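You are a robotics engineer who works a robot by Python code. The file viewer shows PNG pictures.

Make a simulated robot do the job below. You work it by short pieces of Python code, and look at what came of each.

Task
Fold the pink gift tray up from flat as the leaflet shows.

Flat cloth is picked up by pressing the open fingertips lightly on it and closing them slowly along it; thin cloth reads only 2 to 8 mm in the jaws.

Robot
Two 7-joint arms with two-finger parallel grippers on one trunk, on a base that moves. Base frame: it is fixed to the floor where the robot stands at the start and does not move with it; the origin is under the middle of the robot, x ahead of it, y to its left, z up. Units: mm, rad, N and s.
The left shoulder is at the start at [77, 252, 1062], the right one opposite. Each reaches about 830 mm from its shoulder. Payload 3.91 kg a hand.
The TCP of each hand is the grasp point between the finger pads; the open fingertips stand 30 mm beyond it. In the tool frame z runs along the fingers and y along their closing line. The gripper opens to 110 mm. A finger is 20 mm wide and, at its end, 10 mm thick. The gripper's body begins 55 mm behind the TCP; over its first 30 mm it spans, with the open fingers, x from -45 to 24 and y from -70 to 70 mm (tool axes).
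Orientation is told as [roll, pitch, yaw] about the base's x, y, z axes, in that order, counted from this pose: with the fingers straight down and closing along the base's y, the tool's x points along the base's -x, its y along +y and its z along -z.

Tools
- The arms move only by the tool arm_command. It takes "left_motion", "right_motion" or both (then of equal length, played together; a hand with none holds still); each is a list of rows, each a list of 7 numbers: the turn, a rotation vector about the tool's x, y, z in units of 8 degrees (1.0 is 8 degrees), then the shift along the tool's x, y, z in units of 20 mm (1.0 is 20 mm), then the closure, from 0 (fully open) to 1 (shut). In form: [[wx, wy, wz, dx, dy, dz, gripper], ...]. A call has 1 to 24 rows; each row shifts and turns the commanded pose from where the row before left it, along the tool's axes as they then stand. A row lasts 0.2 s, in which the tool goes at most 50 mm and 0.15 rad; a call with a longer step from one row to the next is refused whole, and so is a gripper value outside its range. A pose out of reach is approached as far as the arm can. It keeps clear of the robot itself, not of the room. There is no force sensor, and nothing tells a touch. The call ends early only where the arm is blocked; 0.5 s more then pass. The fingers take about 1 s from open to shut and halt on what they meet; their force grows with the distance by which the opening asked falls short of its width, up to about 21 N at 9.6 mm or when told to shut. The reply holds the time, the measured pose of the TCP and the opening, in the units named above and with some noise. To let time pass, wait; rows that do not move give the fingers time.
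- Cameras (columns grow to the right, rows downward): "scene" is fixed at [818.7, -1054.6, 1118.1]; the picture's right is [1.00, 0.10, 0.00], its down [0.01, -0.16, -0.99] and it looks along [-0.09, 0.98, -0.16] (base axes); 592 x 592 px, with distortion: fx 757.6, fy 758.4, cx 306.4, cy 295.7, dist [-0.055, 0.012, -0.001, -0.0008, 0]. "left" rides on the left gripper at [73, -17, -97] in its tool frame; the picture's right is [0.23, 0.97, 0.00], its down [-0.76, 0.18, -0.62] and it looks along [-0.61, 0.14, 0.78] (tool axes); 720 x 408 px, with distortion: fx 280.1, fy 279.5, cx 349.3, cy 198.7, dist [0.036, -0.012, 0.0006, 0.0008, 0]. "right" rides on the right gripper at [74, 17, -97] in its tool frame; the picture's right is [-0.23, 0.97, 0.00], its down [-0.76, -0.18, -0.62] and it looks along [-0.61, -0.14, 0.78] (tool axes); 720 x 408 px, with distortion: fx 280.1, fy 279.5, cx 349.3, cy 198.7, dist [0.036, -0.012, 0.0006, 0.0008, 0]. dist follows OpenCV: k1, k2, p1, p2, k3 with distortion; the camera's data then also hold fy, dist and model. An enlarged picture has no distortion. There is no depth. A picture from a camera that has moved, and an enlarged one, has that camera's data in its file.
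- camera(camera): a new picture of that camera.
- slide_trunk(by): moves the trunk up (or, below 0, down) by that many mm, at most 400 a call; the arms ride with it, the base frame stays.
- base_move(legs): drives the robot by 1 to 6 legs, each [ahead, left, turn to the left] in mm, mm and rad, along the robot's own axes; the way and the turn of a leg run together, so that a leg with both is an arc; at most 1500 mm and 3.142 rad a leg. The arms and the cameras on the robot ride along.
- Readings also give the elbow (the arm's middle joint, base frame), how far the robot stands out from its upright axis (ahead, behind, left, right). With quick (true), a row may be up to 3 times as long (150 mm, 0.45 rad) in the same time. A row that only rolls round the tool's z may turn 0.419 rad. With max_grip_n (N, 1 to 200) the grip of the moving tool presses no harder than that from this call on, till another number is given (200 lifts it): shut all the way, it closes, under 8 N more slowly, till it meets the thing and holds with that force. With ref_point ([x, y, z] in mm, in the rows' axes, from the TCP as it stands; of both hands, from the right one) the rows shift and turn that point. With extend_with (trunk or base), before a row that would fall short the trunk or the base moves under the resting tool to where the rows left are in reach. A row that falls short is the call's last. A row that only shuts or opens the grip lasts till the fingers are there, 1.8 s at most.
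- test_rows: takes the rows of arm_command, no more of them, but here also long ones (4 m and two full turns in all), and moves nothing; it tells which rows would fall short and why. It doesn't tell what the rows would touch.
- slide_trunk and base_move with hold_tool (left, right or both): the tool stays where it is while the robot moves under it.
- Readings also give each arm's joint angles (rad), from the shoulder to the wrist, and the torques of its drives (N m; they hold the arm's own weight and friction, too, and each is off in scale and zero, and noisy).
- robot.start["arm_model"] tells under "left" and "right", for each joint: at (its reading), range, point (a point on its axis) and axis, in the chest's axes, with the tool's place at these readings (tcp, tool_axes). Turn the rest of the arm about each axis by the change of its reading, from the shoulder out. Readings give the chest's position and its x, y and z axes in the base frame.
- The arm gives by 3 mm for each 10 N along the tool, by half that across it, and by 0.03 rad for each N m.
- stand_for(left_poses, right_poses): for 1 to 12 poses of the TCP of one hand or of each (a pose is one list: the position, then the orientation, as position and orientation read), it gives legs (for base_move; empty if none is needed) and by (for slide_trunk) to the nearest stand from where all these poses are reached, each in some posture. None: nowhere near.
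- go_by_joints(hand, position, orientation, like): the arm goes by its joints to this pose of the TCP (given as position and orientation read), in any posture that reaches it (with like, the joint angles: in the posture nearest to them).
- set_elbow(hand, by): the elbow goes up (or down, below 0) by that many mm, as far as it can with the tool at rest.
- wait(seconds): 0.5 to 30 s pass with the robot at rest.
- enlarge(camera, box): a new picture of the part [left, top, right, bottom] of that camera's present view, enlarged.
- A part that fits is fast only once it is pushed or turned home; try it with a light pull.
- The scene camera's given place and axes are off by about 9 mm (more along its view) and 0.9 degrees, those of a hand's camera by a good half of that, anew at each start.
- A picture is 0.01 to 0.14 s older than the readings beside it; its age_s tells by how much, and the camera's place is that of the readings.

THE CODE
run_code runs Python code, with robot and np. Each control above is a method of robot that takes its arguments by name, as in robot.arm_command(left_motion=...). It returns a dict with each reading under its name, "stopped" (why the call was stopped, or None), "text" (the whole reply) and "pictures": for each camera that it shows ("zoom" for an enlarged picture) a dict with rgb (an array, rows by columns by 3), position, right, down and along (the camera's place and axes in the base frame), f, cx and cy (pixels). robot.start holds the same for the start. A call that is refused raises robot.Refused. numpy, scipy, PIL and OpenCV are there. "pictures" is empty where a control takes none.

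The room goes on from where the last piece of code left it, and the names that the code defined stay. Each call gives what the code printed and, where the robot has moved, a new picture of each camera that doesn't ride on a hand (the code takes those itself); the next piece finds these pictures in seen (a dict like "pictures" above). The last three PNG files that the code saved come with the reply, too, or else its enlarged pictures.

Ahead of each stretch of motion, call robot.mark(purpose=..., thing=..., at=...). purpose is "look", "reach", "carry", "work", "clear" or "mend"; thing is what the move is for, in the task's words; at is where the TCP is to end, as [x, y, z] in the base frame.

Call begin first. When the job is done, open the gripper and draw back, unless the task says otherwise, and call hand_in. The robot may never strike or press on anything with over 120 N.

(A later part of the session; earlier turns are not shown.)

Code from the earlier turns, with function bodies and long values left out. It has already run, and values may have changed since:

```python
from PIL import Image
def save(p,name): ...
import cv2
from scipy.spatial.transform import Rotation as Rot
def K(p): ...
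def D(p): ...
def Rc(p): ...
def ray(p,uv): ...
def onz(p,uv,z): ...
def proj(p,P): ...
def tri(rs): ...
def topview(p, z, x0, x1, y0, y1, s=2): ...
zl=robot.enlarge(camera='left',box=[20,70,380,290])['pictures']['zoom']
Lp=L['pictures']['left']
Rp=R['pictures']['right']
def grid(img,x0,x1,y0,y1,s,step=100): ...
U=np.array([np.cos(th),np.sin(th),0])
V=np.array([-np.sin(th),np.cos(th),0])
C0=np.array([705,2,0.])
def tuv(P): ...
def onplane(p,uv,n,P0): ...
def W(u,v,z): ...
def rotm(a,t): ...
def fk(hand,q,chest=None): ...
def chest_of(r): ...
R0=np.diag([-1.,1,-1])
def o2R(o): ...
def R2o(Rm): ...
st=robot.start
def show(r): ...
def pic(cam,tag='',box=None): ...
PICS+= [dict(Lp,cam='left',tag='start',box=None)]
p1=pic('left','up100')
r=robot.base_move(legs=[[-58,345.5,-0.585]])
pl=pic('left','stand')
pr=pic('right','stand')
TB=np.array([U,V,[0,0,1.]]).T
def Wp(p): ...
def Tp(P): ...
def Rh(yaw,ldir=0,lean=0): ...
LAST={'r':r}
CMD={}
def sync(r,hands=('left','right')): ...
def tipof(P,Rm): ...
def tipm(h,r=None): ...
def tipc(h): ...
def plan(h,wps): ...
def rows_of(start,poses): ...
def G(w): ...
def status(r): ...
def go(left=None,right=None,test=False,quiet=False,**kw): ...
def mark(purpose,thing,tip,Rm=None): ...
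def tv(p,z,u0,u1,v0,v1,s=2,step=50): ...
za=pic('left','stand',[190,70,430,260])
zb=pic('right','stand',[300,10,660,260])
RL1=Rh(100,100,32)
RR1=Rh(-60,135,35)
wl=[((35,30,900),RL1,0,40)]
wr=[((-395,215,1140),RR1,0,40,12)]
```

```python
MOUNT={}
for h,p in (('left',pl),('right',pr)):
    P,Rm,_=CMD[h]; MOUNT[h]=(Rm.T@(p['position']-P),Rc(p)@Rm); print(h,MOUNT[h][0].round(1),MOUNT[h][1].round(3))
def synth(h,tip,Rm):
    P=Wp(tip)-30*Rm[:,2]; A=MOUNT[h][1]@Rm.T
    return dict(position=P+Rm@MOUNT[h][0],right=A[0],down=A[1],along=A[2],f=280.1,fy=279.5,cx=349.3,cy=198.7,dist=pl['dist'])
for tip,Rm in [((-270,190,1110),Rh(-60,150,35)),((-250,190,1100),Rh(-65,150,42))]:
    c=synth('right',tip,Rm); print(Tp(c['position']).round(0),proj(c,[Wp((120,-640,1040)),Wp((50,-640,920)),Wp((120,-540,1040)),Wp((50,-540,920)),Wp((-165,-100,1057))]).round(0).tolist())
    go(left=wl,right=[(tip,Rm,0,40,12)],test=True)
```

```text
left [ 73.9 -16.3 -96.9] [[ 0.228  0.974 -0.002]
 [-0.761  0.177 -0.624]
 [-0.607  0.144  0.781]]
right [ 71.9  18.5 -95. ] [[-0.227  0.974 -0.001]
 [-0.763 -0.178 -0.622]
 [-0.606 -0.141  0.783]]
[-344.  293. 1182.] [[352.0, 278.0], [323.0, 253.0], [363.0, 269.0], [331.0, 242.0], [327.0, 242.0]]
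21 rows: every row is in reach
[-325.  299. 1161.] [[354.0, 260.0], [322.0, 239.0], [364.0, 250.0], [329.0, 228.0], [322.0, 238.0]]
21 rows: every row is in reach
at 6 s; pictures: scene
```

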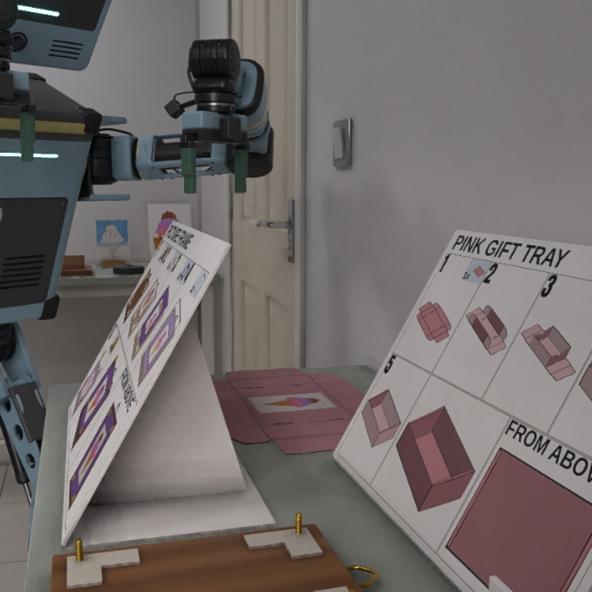

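```python
pl2=pic('left','stand'); pr2=pic('right','stand')
NOM={'left':(np.array([73,-17,-97.]),MOUNT['left'][1]),'right':(np.array([74,17,-97.]),MOUNT['right'][1])}
for h in ('left','right'):
    p=robot.start['pictures'].get(h) or (Lp if h=='left' else Rp)
    Rm=o2R(st[h+'_orientation']); print(h,(Rm.T@(p['position']-np.array(st[h+'_position']))).round(1),(Rc(p)@Rm).round(3).tolist())
print(pl['position'],pl2['position'],pr['position'],pr2['position'])
tg=[Wp((120,-640,1040)),Wp((50,-640,920)),Wp((120,-540,1040)),Wp((50,-540,920))]
for tip,Rm in [((-20,100,1040),Rh(-40,100,45)),((-20,100,1040),Rh(-20,100,45)),((-20,80,1020),Rh(0,100,45)),((-20,80,1020),Rh(0,100,52)),((-20,80,1020),Rh(-30,100,55))]:
    c=synth('left',tip,Rm); print(Tp(c['position']).round(0),proj(c,tg).round(0).tolist())
```

```text
left [ 72.6 -15.2 -95.8] [[0.226, 0.974, -0.001], [-0.761, 0.175, -0.624], [-0.608, 0.142, 0.781]]
right [ 72.3  16.5 -96.5] [[-0.227, 0.974, 0.0], [-0.761, -0.177, -0.624], [-0.608, -0.142, 0.781]]
[ 473.4  247.6 1226.2] [ 473.4  247.6 1226.2] [ 191.1   87.7 1274.8] [ 191.1   87.7 1274.8]
[-100.  210. 1097.] [[193.0, 163.0], [203.0, 112.0], [204.0, 168.0], [216.0, 112.0]]
[-109.  192. 1114.] [[130.0, 103.0], [161.0, 51.0], [144.0, 113.0], [177.0, 57.0]]
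[-110.  153. 1112.] [[59.0, 11.0], [121.0, -33.0], [75.0, 30.0], [141.0, -18.0]]
[-111.  163. 1101.] [[117.0, 10.0], [173.0, -30.0], [129.0, 28.0], [189.0, -15.0]]
[-108.  191. 1064.] [[201.0, 113.0], [221.0, 62.0], [210.0, 122.0], [233.0, 66.0]]
at 6 s; pictures: none, as the robot has not moved
```

```python
mark('reach','pink gift tray',(38,15,797),RL1)
r=go(left=[((-25,110,1035),Rh(-18,100,40),0,35)])
p=pic('left','leaf'); save(p,'l.png')
uv=proj(p,tg); print(uv.round(0))
c=uv.mean(0); z=pic('left','leaf',[int(c[0]-75),int(c[1]-55),int(c[0]+95),int(c[1]+65)]); save(z,'a.png')
# rectify on the leaflet's plane
def leafview(p,s=2):
    a=np.arange(-230,-660,-1/s); b=np.arange(1,0,-1/(300*s)); A,B=np.meshgrid(a,b)
    P=np.stack([-21+146*B,A,796+260*B],-1).reshape(-1,3)@TB.T+C0
    uv=proj(p,P).reshape(A.shape+(2,)).astype(np.float32)
    return Image.fromarray(cv2.remap(p['rgb'].astype(np.uint8),uv[...,0],uv[...,1],cv2.INTER_CUBIC))
leafview(z).save('b.png')
```

```text
left tip [ -27.1  109.9 1037.1] m-c [-2.1 -0.1  2.1] rot [-0.1 -0.1  0.2] w 109.9 elbow [  51.  534. 1133.] q [ 1.83  0.64 -1.24  1.73 -2.06  1.24 -1.44]
right tip [-420.2  198.9 1150. ] m-c [-0.3 -0.   0.2] rot [ 0.  -0.1  0. ] w 110.1 elbow [-639.   33. 1226.] q [ 2.14  0.61 -1.03  2.14 -1.09  2.01 -1.46]
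[[ 94. 111.]
 [127.  58.]
 [109. 122.]
 [145.  64.]]
at 8 s; pictures: scene, l.png, a.png, b.png
```

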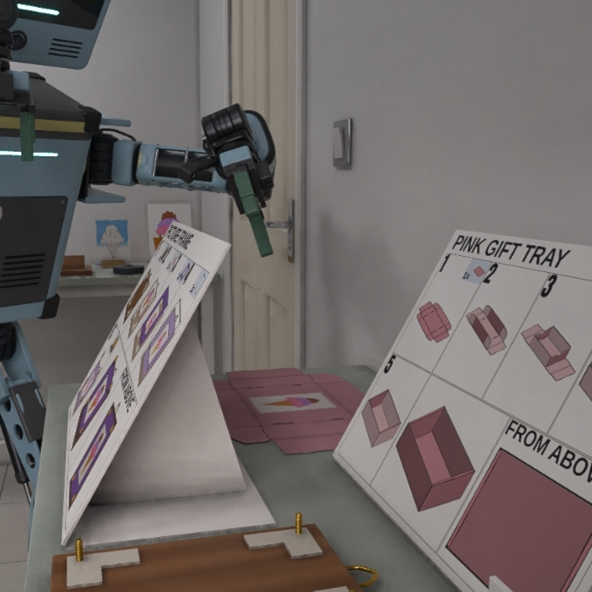

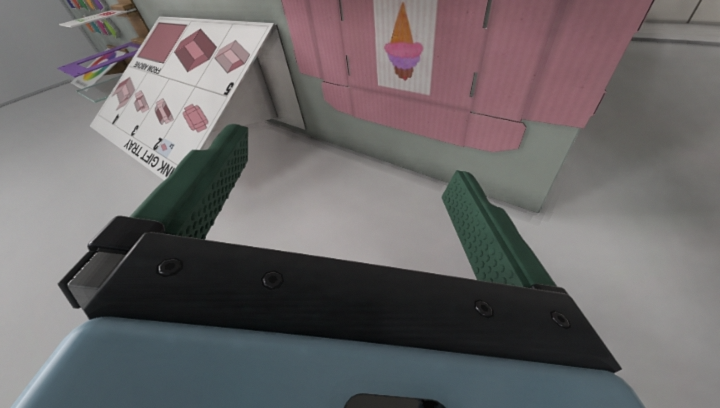

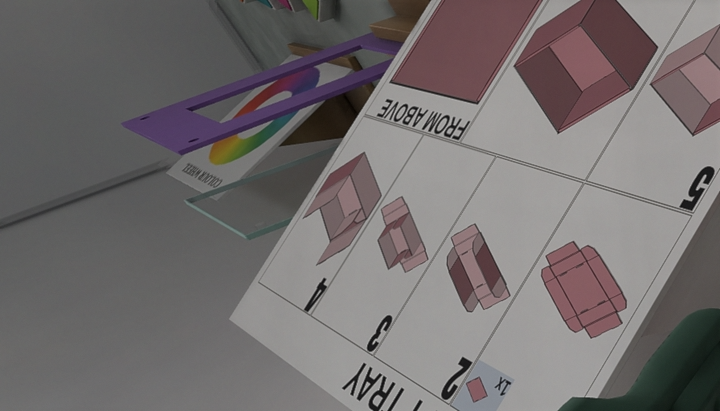

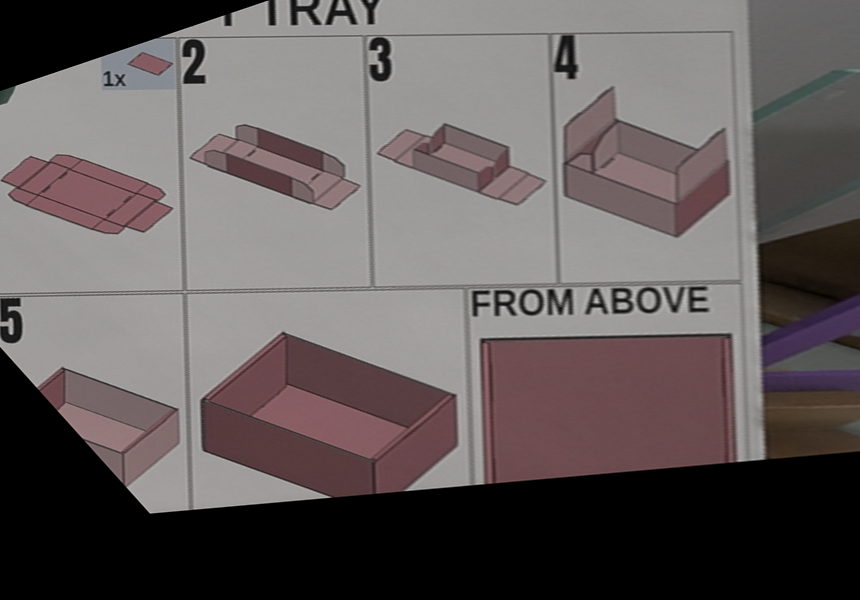

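```python
zc=pic('left','leafpos',[270,0,660,220]); save(zc,'a.png')
sync(LAST['r'])
r=go(left=[((30,25,880),RL1,0,35)])
p=pic('left','above'); save(p,'l.png')
tv(p,796,-200,200,-200,250).save('c.png')
```

```text
left tip [ 31.6  25.5 879.2] m-c [ 1.6  0.5 -0.8] rot [-0.  -0.2 -0.3] w 109.9 elbow [ -38.  444. 1048.] q [ 1.55  0.25 -0.97  0.97 -2.25  1.14  0.12]
right tip [-420.1  198.7 1149.8] m-c [ 0.1 -0.1 -0.2] rot [0. 0. 0.] w 110.1 elbow [-639.   33. 1226.] q [ 2.14  0.61 -1.03  2.14 -1.09  2.01 -1.46]
at 11 s; pictures: scene, a.png, l.png, c.png
```

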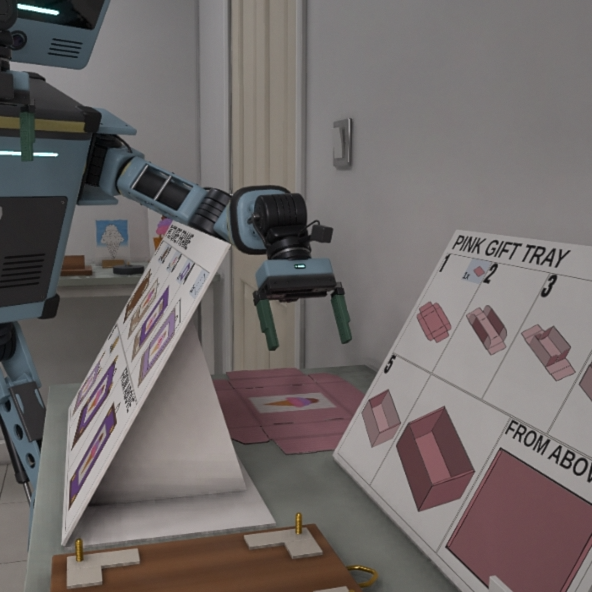

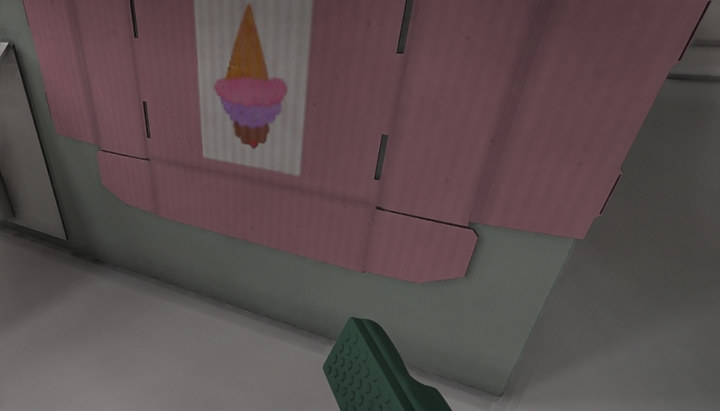

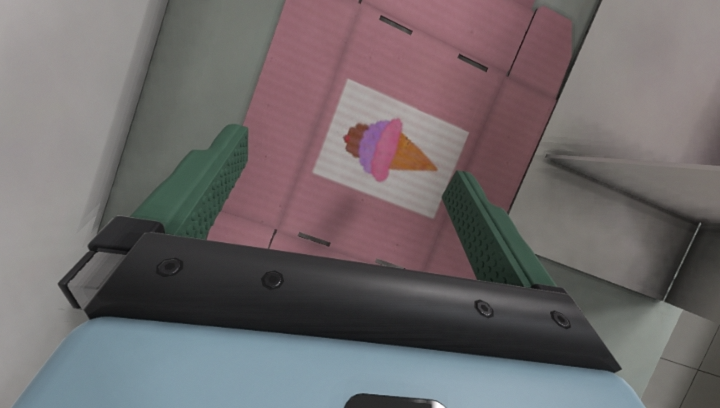

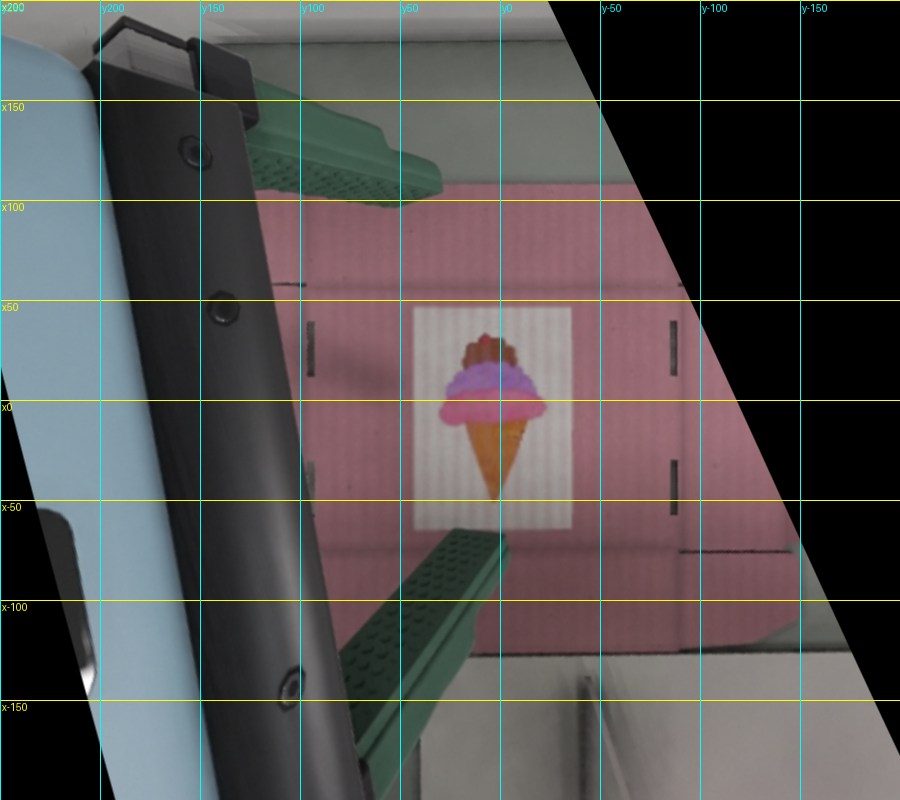

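```python
zd=pic('left','above',[200,0,600,290])
views={'start':(dict(zl),),'up100':(p1,),'stand':(za,),'leafpos':(zc,),'above':(zd,)}
ims=[tv(v[0],796,-130,130,-160,210,s=2,step=0) for v in views.values()]
Wd=Image.new('RGB',(740*2,520*3))
for i,im in enumerate(ims): Wd.paste(im,((i%2)*740,(i//2)*520))
Wd.save('a.png')
tv(zd,796,-140,120,-160,130,s=4,step=0).save('b.png')
```

```text
at 11 s; pictures: a.png, b.png
```

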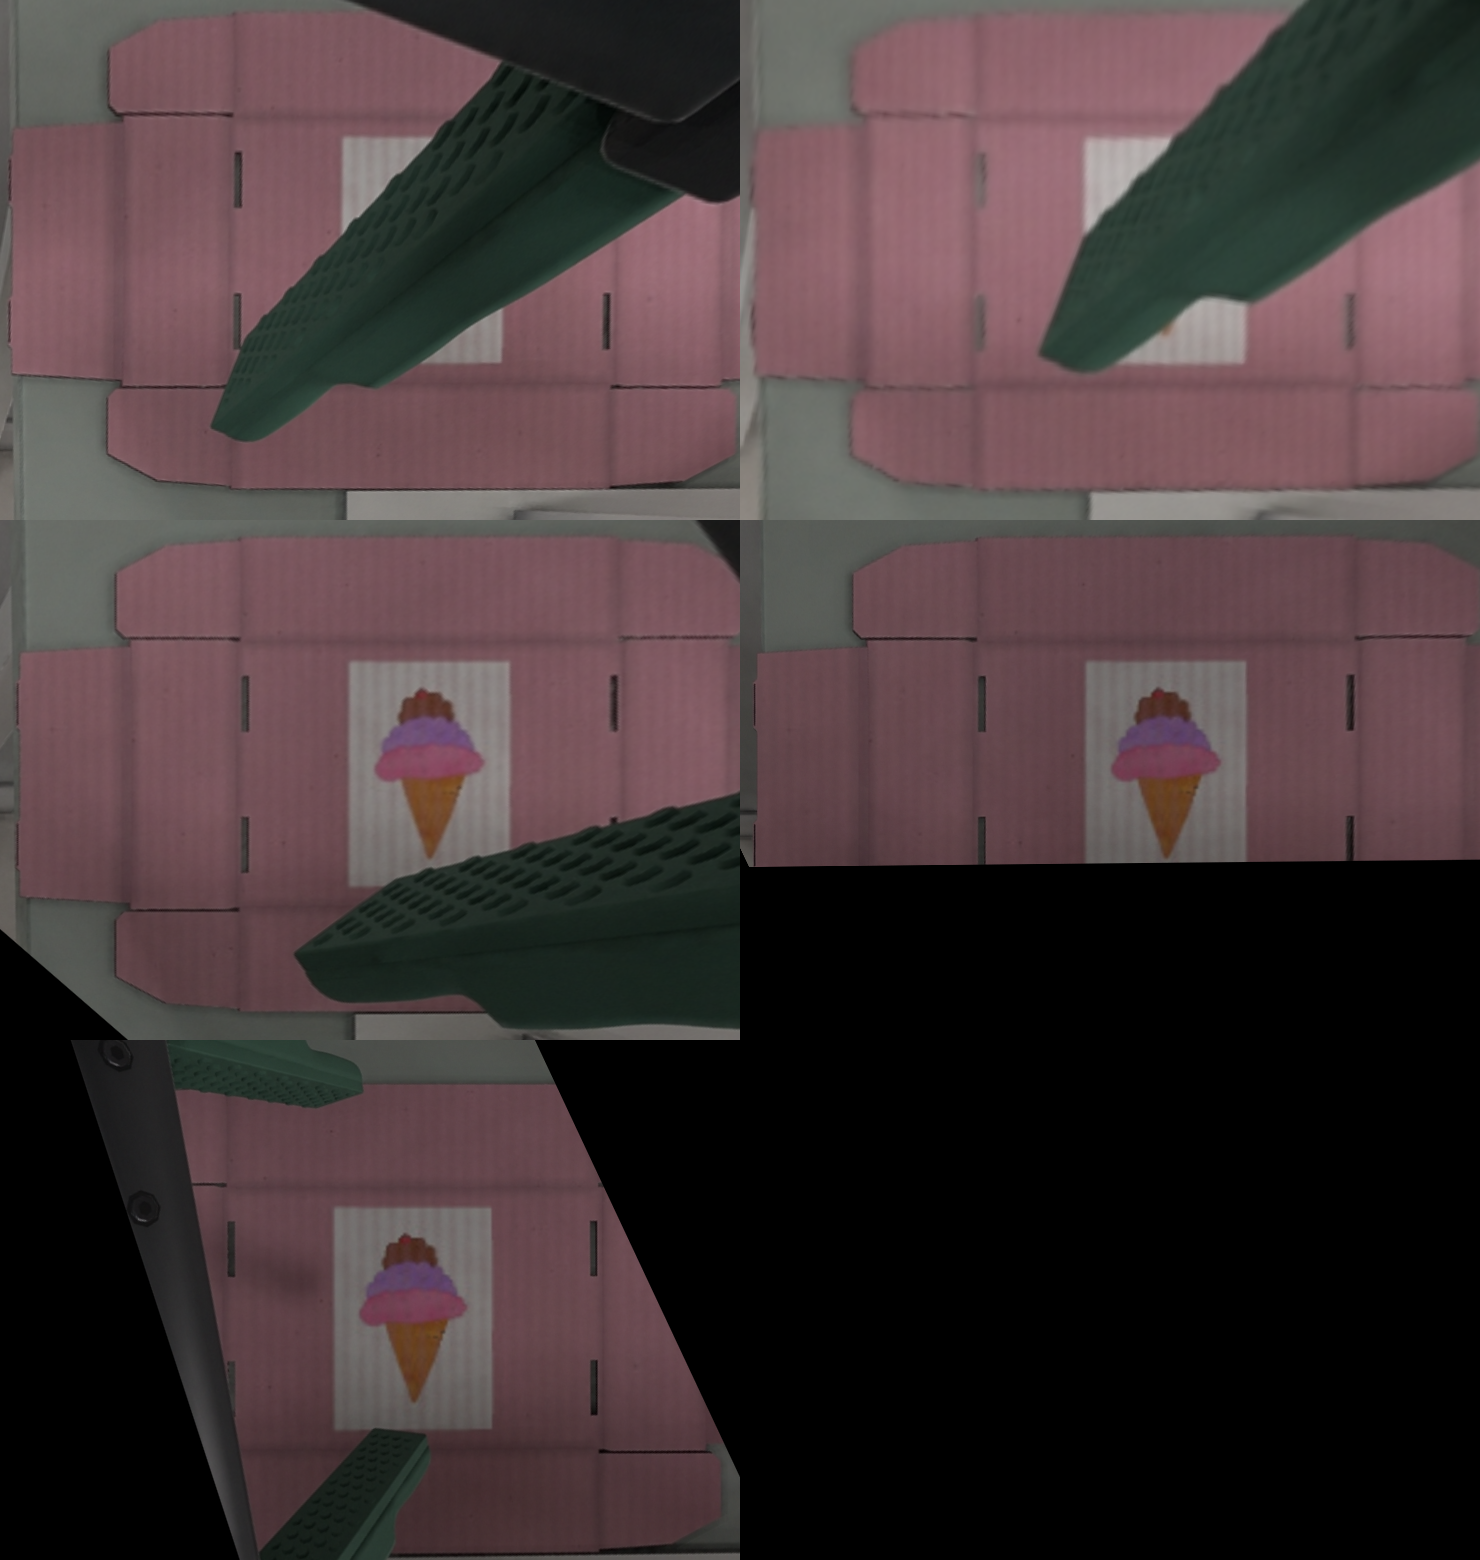

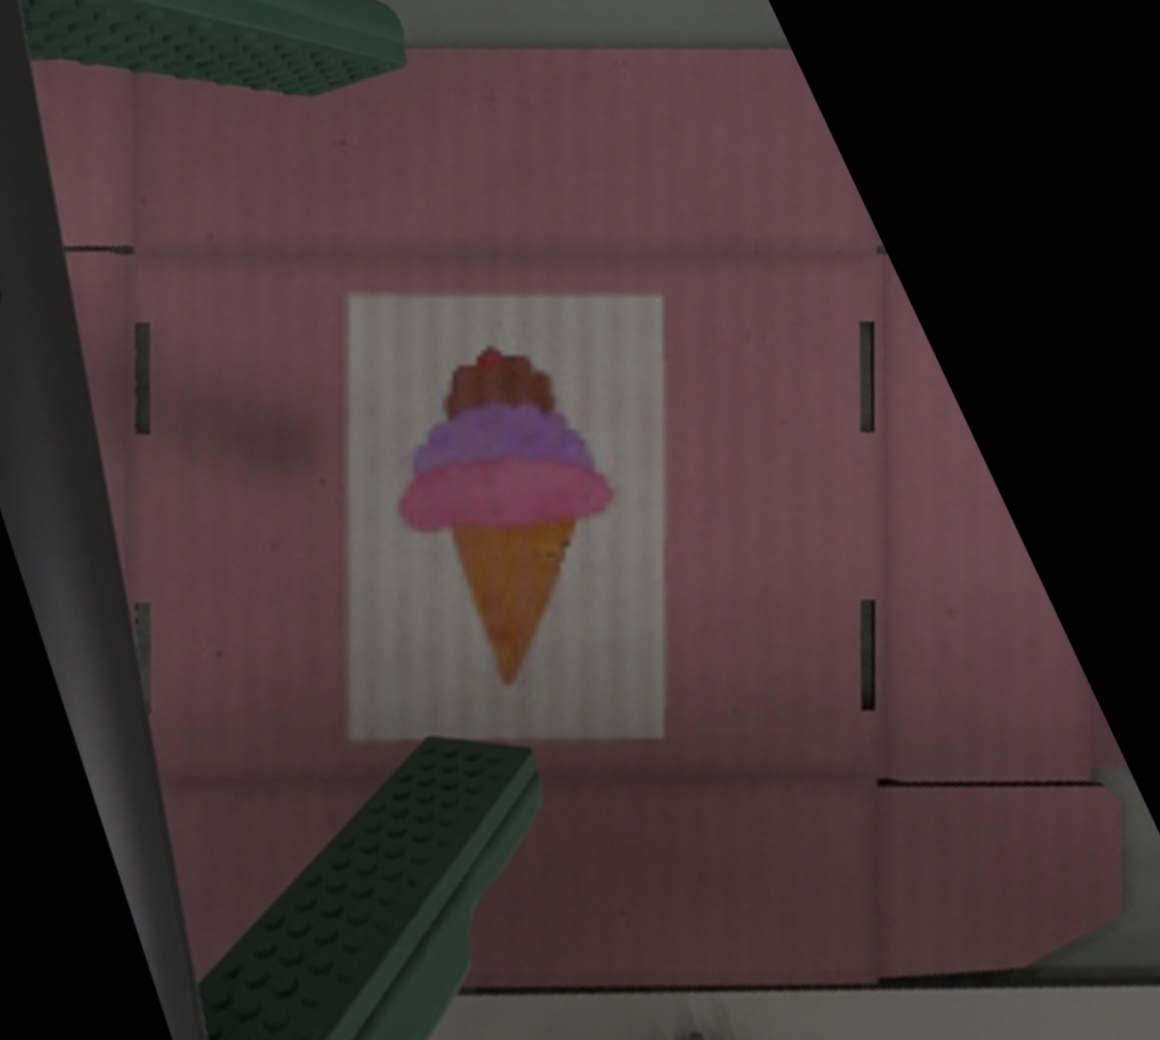

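```python
from scipy.optimize import least_squares
def t2(c,r_): return (130-r_/2,210-c/2)
def t4(c,r_): return (120-r_/4,130-c/4)
obs={
'start':(zl,t2,dict(S1t=(238,152),S1b=(238,208),S2t=(237,293),S4t=(606,293),S4b=(606,349),LTL=(342.5,137.5),LBR=(501.5,362.5),FT=(13.5,128),FB=(13,374),ET=(109,52),EB=(108,454))),
'stand':(za,t2,dict(S1t=(245,156),S1b=(245,211),S2t=(244.5,297),S2b=(244.5,352.5),S3t=(613.5,155),S3b=(613.5,211),LTL=(349,141),LTR=(509.5,141),LBL=(348.5,366),FT=(21,133.5),FB=(20.5,377),ET=(116,54),EB=(115.5,455))),
'leafpos':(zc,t2,dict(S1t=(242,156),S1b=(242,211.5),S2t=(241.5,297),S3t=(610.5,154.5),S3b=(610.5,210.5),S4t=(610.5,296),LTL=(346,141),LTR=(506.5,140.5),FT=(18,133.5),ET=(113,54))),
'above':(zd,t4,dict(S1t=(142.5,323),S1b=(142.5,433),S2t=(142.5,603),S3t=(867,322),S3b=(867,432),S4t=(868,600),S4b=(868,710),LTL=(348.5,294.5),LTR=(663.5,295),LBL=(349,740.5),LBR=(664.5,738)))}
OB=[]
for n,(p,f,d) in obs.items():
    for k,cr in d.items():
        OB.append((n,p,k,proj(p,Wp((*f(*cr),796)))[0]))
def corr(p,x):
    q=dict(p); A=Rc(p); q['position']=np.array(p['position'])+A.T@x[:3]; B=Rot.from_rotvec(x[3:6]).as_matrix()@A
    q['right'],q['down'],q['along']=B; return q
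SG=dict(S1t=(1,1),S1b=(1,1),S2t=(-1,1),S2b=(-1,1),S3t=(1,-1),S3b=(1,-1),S4t=(-1,-1),S4b=(-1,-1))
def model(k,g):
    so,si,sb,la,lb,fa,fb,ea,eb=g
    if k[0]=='S':
        sa,s2=SG[k]; outer=(k[2]=='t')==(sa>0); return np.array([sa*(so if outer else si),s2*sb])
    if k[0]=='L': return np.array([la*(1 if k[1]=='T' else -1),lb*(1 if k[2]=='L' else -1)])
    if k[0]=='F': return np.array([fa*(1 if k[1]=='T' else -1),fb])
    return np.array([ea*(1 if k[1]=='T' else -1),eb])
def res(x):
    out=[]
    for n,p,k,uv in OB:
        m=model(k,x[10:19]); a=x[9]+(x[21] if n=='start' else 0); c,s_=np.cos(a),np.sin(a)
        P=np.array([x[7]+c*m[0]-s_*m[1],x[8]+s_*m[0]+c*m[1],x[6]])
        if n=='start': P[:2]+=x[19:21]
        i=list(obs).index(n); q=corr(corr(p,x[:6]),x[22+6*i:28+6*i])
        out+=list((Tp(onz(q,uv,x[6]))-P)[:2]/0.3)
    out+=list(x[:3]/4)+list(x[3:6]/0.007)+list(x[19:21]/1)+[x[21]/0.002]
    for i in range(4): out+=list(x[22+6*i:25+6*i]/0.4)+list(x[25+6*i:28+6*i]/0.001)
    return np.array(out)
x0=np.r_[np.zeros(6),796,0,0,0,48.5,21,91,55.5,39.5,61,203,100,156,0,0,0,np.zeros(24)]
sol=least_squares(res,x0,x_scale=np.r_[1,1,1,.002,.002,.002,1,1,1,.002,np.ones(11),.002,np.tile([1,1,1,.002,.002,.002],4)]); x=sol.x
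cov=np.linalg.inv(sol.jac.T@sol.jac); sd=np.sqrt(np.diag(cov))
print('rms',np.sqrt(np.mean(sol.fun**2)));print('mount',x[:3].round(1),np.degrees(x[3:6]).round(2),sd[:3].round(1));print('z,u,v,a',x[6:9].round(1),np.degrees(x[9]).round(2),sd[6:9].round(1));print(x[10:19].round(1),x[19:22].round(3))
CAL={'left':x[:6].copy(),'right':np.zeros(6),'scene':np.zeros(6)}
zf=pic('left','fingers',[200,100,520,240]); save(zf,'a.png')
P,Rm=np.array(LAST['r']['left_position']),o2R(LAST['r']['left_orientation'])
q=corr(zf,CAL['left'])
print(proj(q,[P+Rm@np.array([a,b,30]) for b in (-55,55) for a in (-10,10)]).round(0))
print(proj(zf,[P+Rm@np.array([a,b,30]) for b in (-55,55) for a in (-10,10)]).round(0))
```

```text
rms 0.6104351707825222
mount [-2.6 -0.4 -7.2] [-0.35 -0.07 -0.36] [0.7 0.9 1. ]
z,u,v,a [802.6  -5.6   2. ] -0.25 [1.5 0.4 0.9]
[ 48.7  21.1  90.9  55.7  39.5  60.6 201.9  99.5 154.7] [ 0.159 -0.785  0.   ]
[[111. 176.]
 [112.  98.]
 [543. 257.]
 [577. 193.]]
[[ 90. 164.]
 [ 89.  80.]
 [543. 252.]
 [579. 185.]]
at 11 s; pictures: a.png
```

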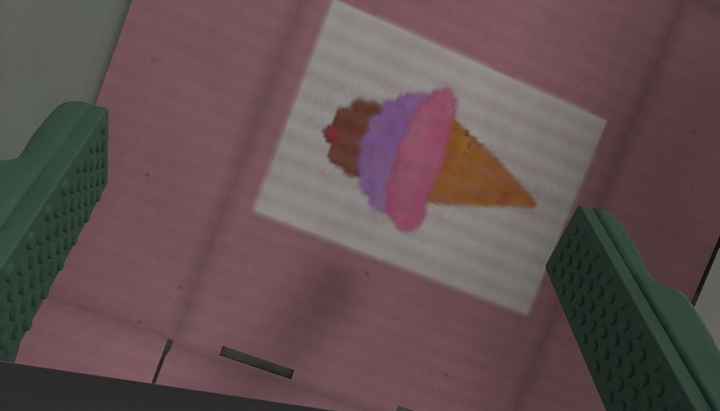

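```python
def C_(p): return corr(p,CAL[p['cam']])
for nm,p,pts in (('edge',za,[(352,0),(380,30),(492,153),(580,255)]),('plate',za,[(167,120),(20,0)]),('back',za,[(400,375)])):
    print(nm,[Tp(onz(C_(p),uv,800)).round(1).tolist() for uv in pts])
print('right cam corner',Tp(onz(zb,(217,72),800)).round(1),Tp(onz(zb,(360,137),800)).round(1),Tp(onz(zb,(181,231),800)).round(1),Tp(onz(zb,(322,279),800)).round(1))
def jac(h,r):
    p,T,pts,ax=fk(h,r[h+'_joint angles'],chest_of(r))
    return np.array([np.cross(a,p+30*T[:,2]-q_)/1000 for a,q_ in zip(ax,pts)])
def force(h,r,r0):
    J=jac(h,r); dt=np.array(r[h+'_joint torques'])-np.array(r0[h+'_joint torques'])
    return (TB.T@np.linalg.lstsq(J,dt,rcond=None)[0]).round(1)
r0=go(left=[((24,16,830),None,1,12,5),((24,15,813),None,1,6)])
print(r0['left_joint torques'])
for z in (810,807):
    r=go(left=[((24,15,z),None,1,3)]); print(force('left',r,r0),r['left_joint torques'])
p=pic('left','touch'); save(p,'l.png')
```

```text
edge [[-90.7, 202.4, 800.0], [-64.8, 202.8, 800.0], [57.8, 203.1, 800.0], [185.8, 200.3, 800.0]]
plate [[-123.7, 37.6, 800.0], [-235.1, 37.6, 800.0]]
back [[191.7, -23.5, 800.0]]
right cam corner [-353.4  204.1  800. ] [-192.8  206.9  800. ] [-313.8   40.7  800. ] [-124.4   47.6  800. ]
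left tip [ 25.3  14.2 811.1] m-c [ 1.3 -0.8 -1.9] rot [ 0.1 -0.1 -0.1] w 0.1 elbow [ -62.  431. 1028.] q [ 1.5   0.16 -1.    0.78 -2.27  0.98  0.05]
right tip [-420.2  198.9 1149.9] m-c [ 0.   0.  -0.1] rot [0. 0. 0.] w 110.1 elbow [-639.   33. 1226.] q [ 2.14  0.61 -1.03  2.14 -1.09  2.01 -1.46]
[18.0, -1.03, 5.41, 4.3, -0.22, -0.27, -0.09]
left tip [ 24.8  16.2 808.4] m-c [ 0.8  1.2 -1.6] rot [-0.   0.1 -0.2] w 0.1 elbow [ -60.  424. 1029.] q [ 1.5   0.15 -1.    0.77 -2.27  0.97  0.05]
right tip [-420.2  198.9 1149.8] m-c [-0.   0.  -0.2] rot [ 0.   0.1 -0. ] w 110.1 elbow [-639.   33. 1226.] q [ 2.14  0.61 -1.03  2.14 -1.09  2.01 -1.46]
[ 0.1 -2.4 -1.6] [17.78, -1.88, 5.21, 3.98, -0.11, -0.33, -0.12]
left tip [ 24.9  15.6 807.6] m-c [0.9 0.6 0.6] rot [-0.   0.1 -0.2] w 0.1 elbow [ -60.  427. 1028.] q [ 1.5   0.15 -1.    0.76 -2.27  0.97  0.04]
right tip [-420.2  199.1 1150. ] m-c [-0.   0.2  0. ] rot [0. 0. 0.] w 110.1 elbow [-639.   33. 1226.] q [ 2.14  0.61 -1.03  2.14 -1.09  2.01 -1.46]
[ 0.3 -2.9 -2.9] [17.12, -1.86, 4.85, 3.64, -0.04, -0.28, -0.16]
at 14 s; pictures: scene, l.png
```

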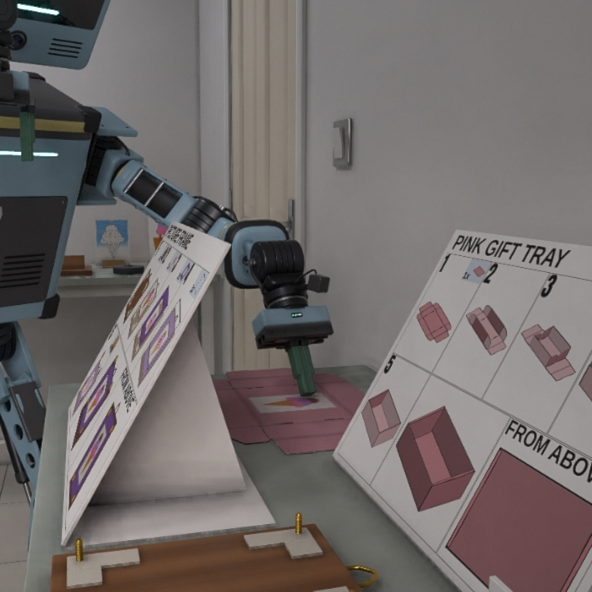

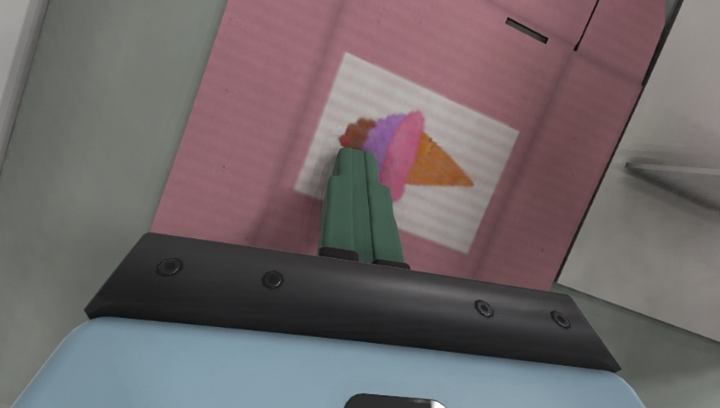

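```python
sync(LAST['r'],['right'])
RL2=Rh(100,100,15); RR2=Rh(180,180,40)
wl=[((24,15,804.8),None,1,3),((31,157,802.3),RL2,1,7.5)]
wr=[((-165,232,890),RR2,1,40,20)]
go(left=wl,right=wr,test=True)
mark('carry','pink gift tray',(31,157,802.3),RL2)
r=go(left=wl,right=wr)
p=pic('left','drag'); save(p,'l.png'); p2=pic('right','drag'); save(p2,'r.png')
Wd=Image.new('RGB',(900*2,640)); Wd.paste(tv(C_(p),802.6,-180,140,-80,370),(0,0)); Wd.paste(tv(C_(p2),802.6,-180,140,-80,370),(900,0)); Wd.save('c.png')
```

```text
20 rows: every row is in reach
left tip [ 32.6 155.9 804.6] m-c [ 1.6 -1.1  2.3] rot [-0.3  0.4  0. ] w 0.1 elbow [   2.  519. 1007.] q [ 1.39  0.48 -1.    1.28 -2.19  1.38  0.18]
right tip [-165.   231.3  889.8] m-c [-0.  -0.7 -0.2] rot [-0.1  0.   0.2] w 0.0 elbow [-567.   72. 1039.] q [ 1.56  0.36 -1.47  1.99 -2.4   1.13  0.72]
at 19 s; pictures: scene, l.png, r.png, c.png
```

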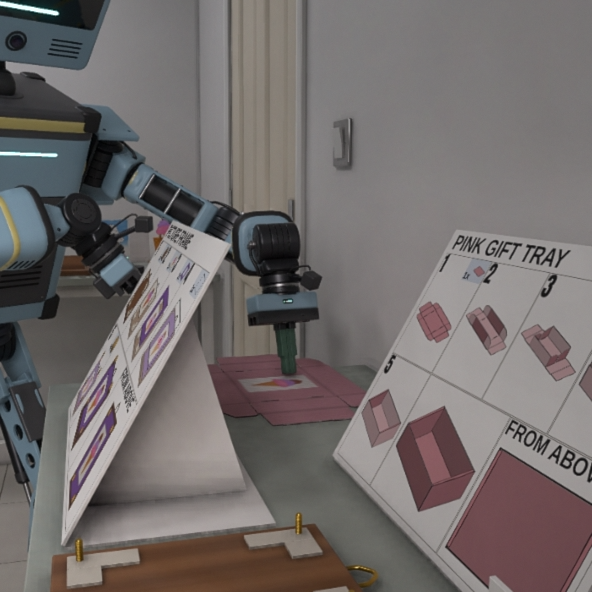

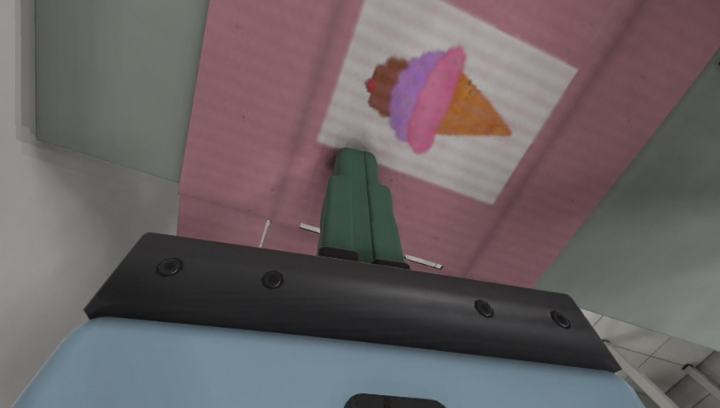

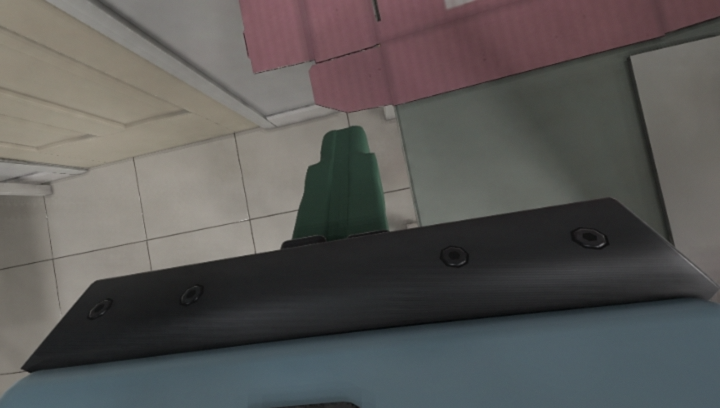

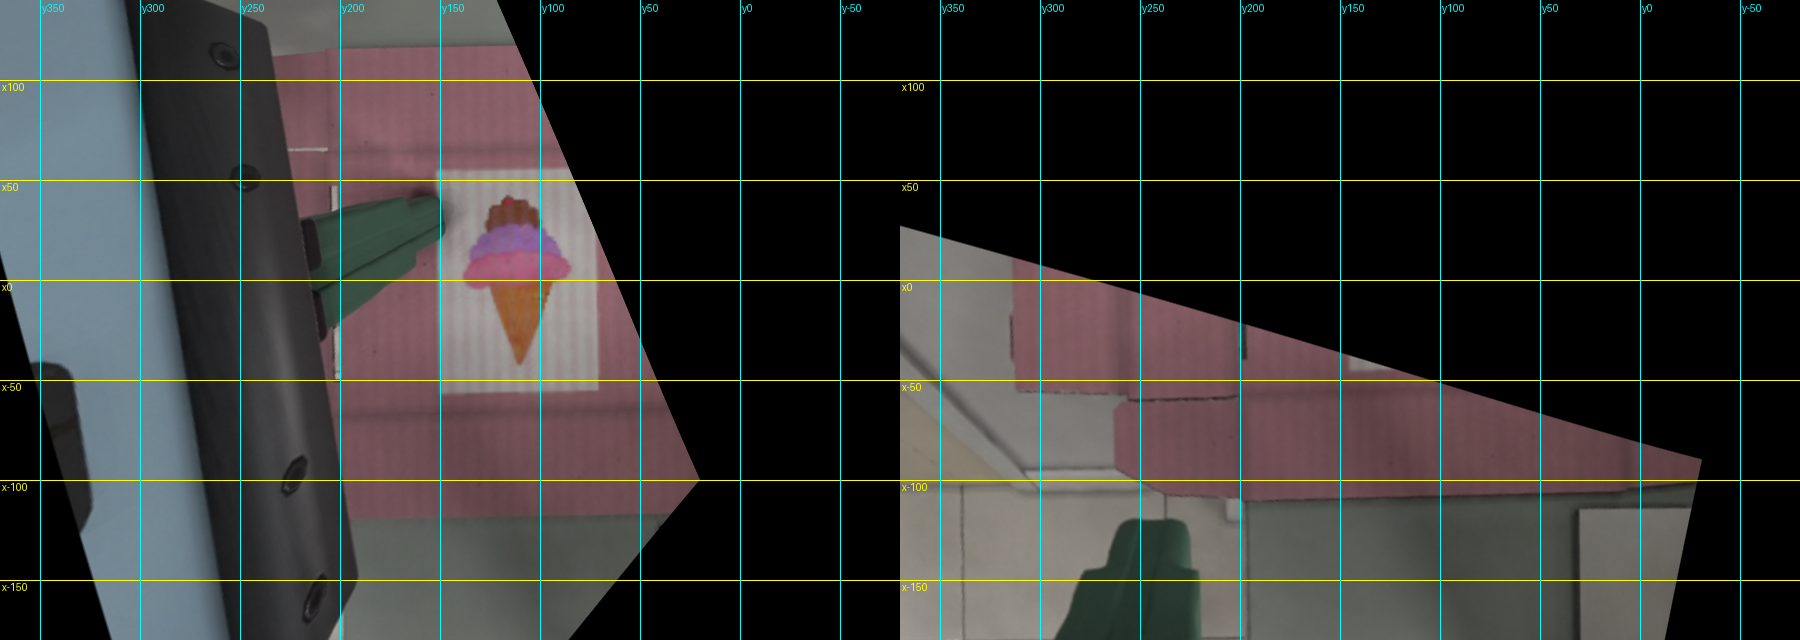

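```python
zr1=pic('right','drag',[220,0,680,200])
rA=LAST['r']
RL3=Rh(100,100,8)
r=go(left=[((31,157,801),None,1,3),((31,186,799.6),RL3,1,3)])
print(force('left',r,rA),r['left_joint torques'])
p=pic('left','drag2'); p2=pic('right','drag2'); zr2=pic('right','drag2',[200,0,660,200]); save(zr1,'a.png'); save(zr2,'b.png')
Wd=Image.new('RGB',(900*2,640)); Wd.paste(tv(C_(p),802.6,-180,140,-80,370),(0,0)); Wd.paste(tv(C_(p2),802.6,-180,140,-80,370),(900,0)); Wd.save('c.png')
```

```text
left tip [ 32.  184.5 803.3] m-c [ 1.  -1.5  3.7] rot [-0.1  0.3  0.2] w 0.1 elbow [   9.  524. 1013.] q [ 1.41  0.5  -1.02  1.29 -2.14  1.5   0.18]
right tip [-165.2  231.2  890. ] m-c [-0.2 -0.8  0. ] rot [-0.1  0.   0.1] w 0.0 elbow [-567.   72. 1039.] q [ 1.56  0.36 -1.47  1.99 -2.4   1.13  0.72]
[-1.9  2.7 -1.7] [9.66, 2.5, 3.7, 1.93, 0.09, 1.32, -0.08]
at 21 s; pictures: scene, a.png, b.png, c.png
```

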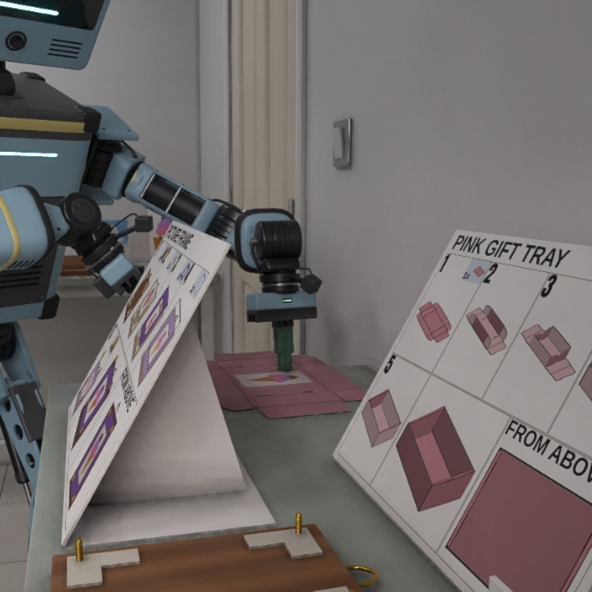

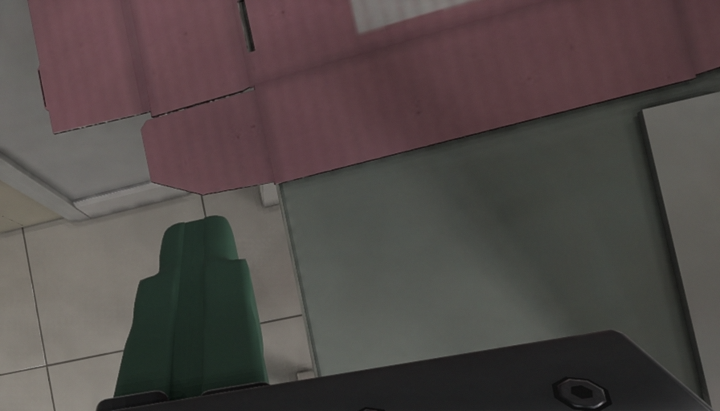

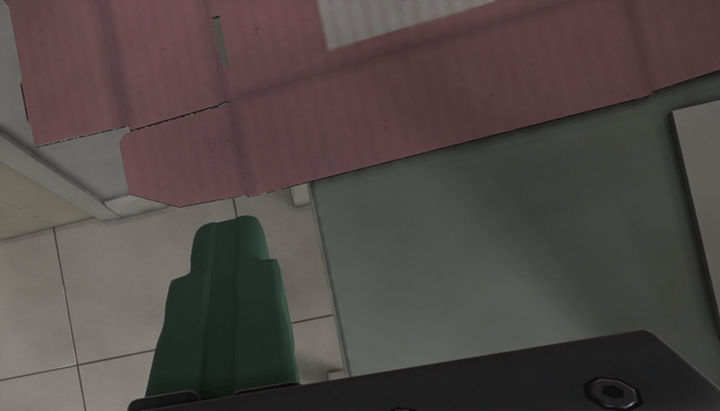

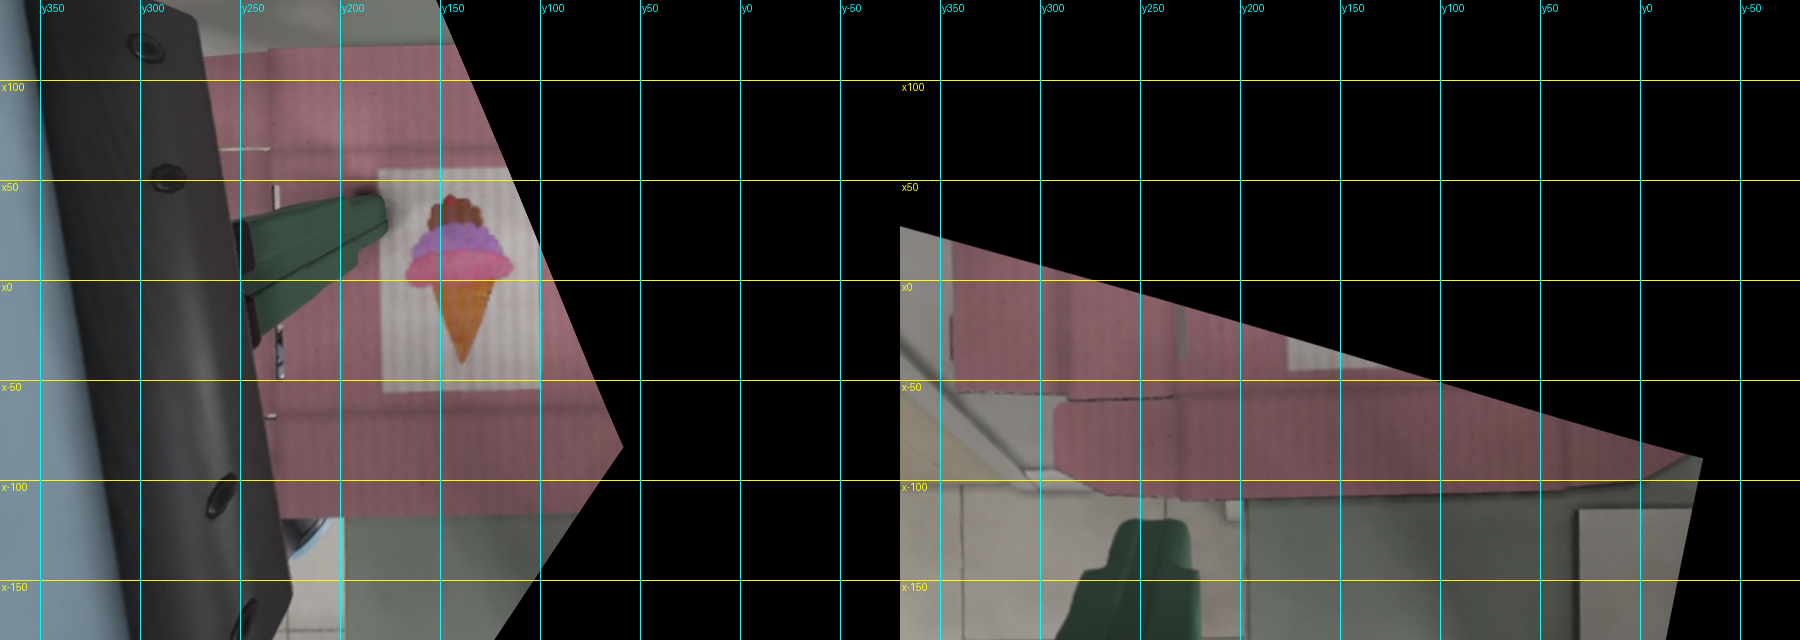

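```python
# fingertip corners in the tool frame from the calibrated left camera
def cam_in_tool(h,p):
    # tool pose that belongs to the picture, by the given mount
    Rm=Rc(p).T@MNT[h][1]; P=np.array(p['position'])-Rm@MNT[h][0]; return P,Rm
MNT={}
for h,p in (('left',pic('left','m')),('right',pic('right','m'))):
    rr=LAST['r']; Rm=o2R(rr[h+'_orientation']); MNT[h]=(Rm.T@(p['position']-np.array(rr[h+'_position'])),Rc(p)@Rm); print(h,MNT[h][0].round(1),MNT[h][1].round(3).tolist())
P,Rm=cam_in_tool('left',zf); FC=[]
for uv,b in zip([(108,183),(108,109),(546,266),(579,208)],(-55,-55,55,55)):
    X=onplane(C_(zf),uv,Rm[:,1],P+b*Rm[:,1]); FC.append(Rm.T@(X-P)); print(FC[-1].round(1))
zlab=pic('left','drag2',[240,10,620,280]); tv(C_(zlab),802.6,-130,130,70,250,s=4,step=0).save('a.png')
Image.fromarray(pr['rgb'][80:220,200:520].astype(np.uint8)).resize((1280,560),Image.BICUBIC).save('b.png')
```

```text
left [ 72.2 -17.3 -96.7] [[0.228, 0.974, 0.001], [-0.762, 0.179, -0.622], [-0.606, 0.141, 0.783]]
right [ 75.2  16.3 -95.3] [[-0.225, 0.974, -0.0], [-0.761, -0.176, -0.624], [-0.608, -0.14, 0.782]]
[ -8.3 -55.   26.1]
[ 10.5 -55.   25.6]
[-9.7 55.  27.9]
[ 8.8 55.  27.4]
at 21 s; pictures: a.png, b.png
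```

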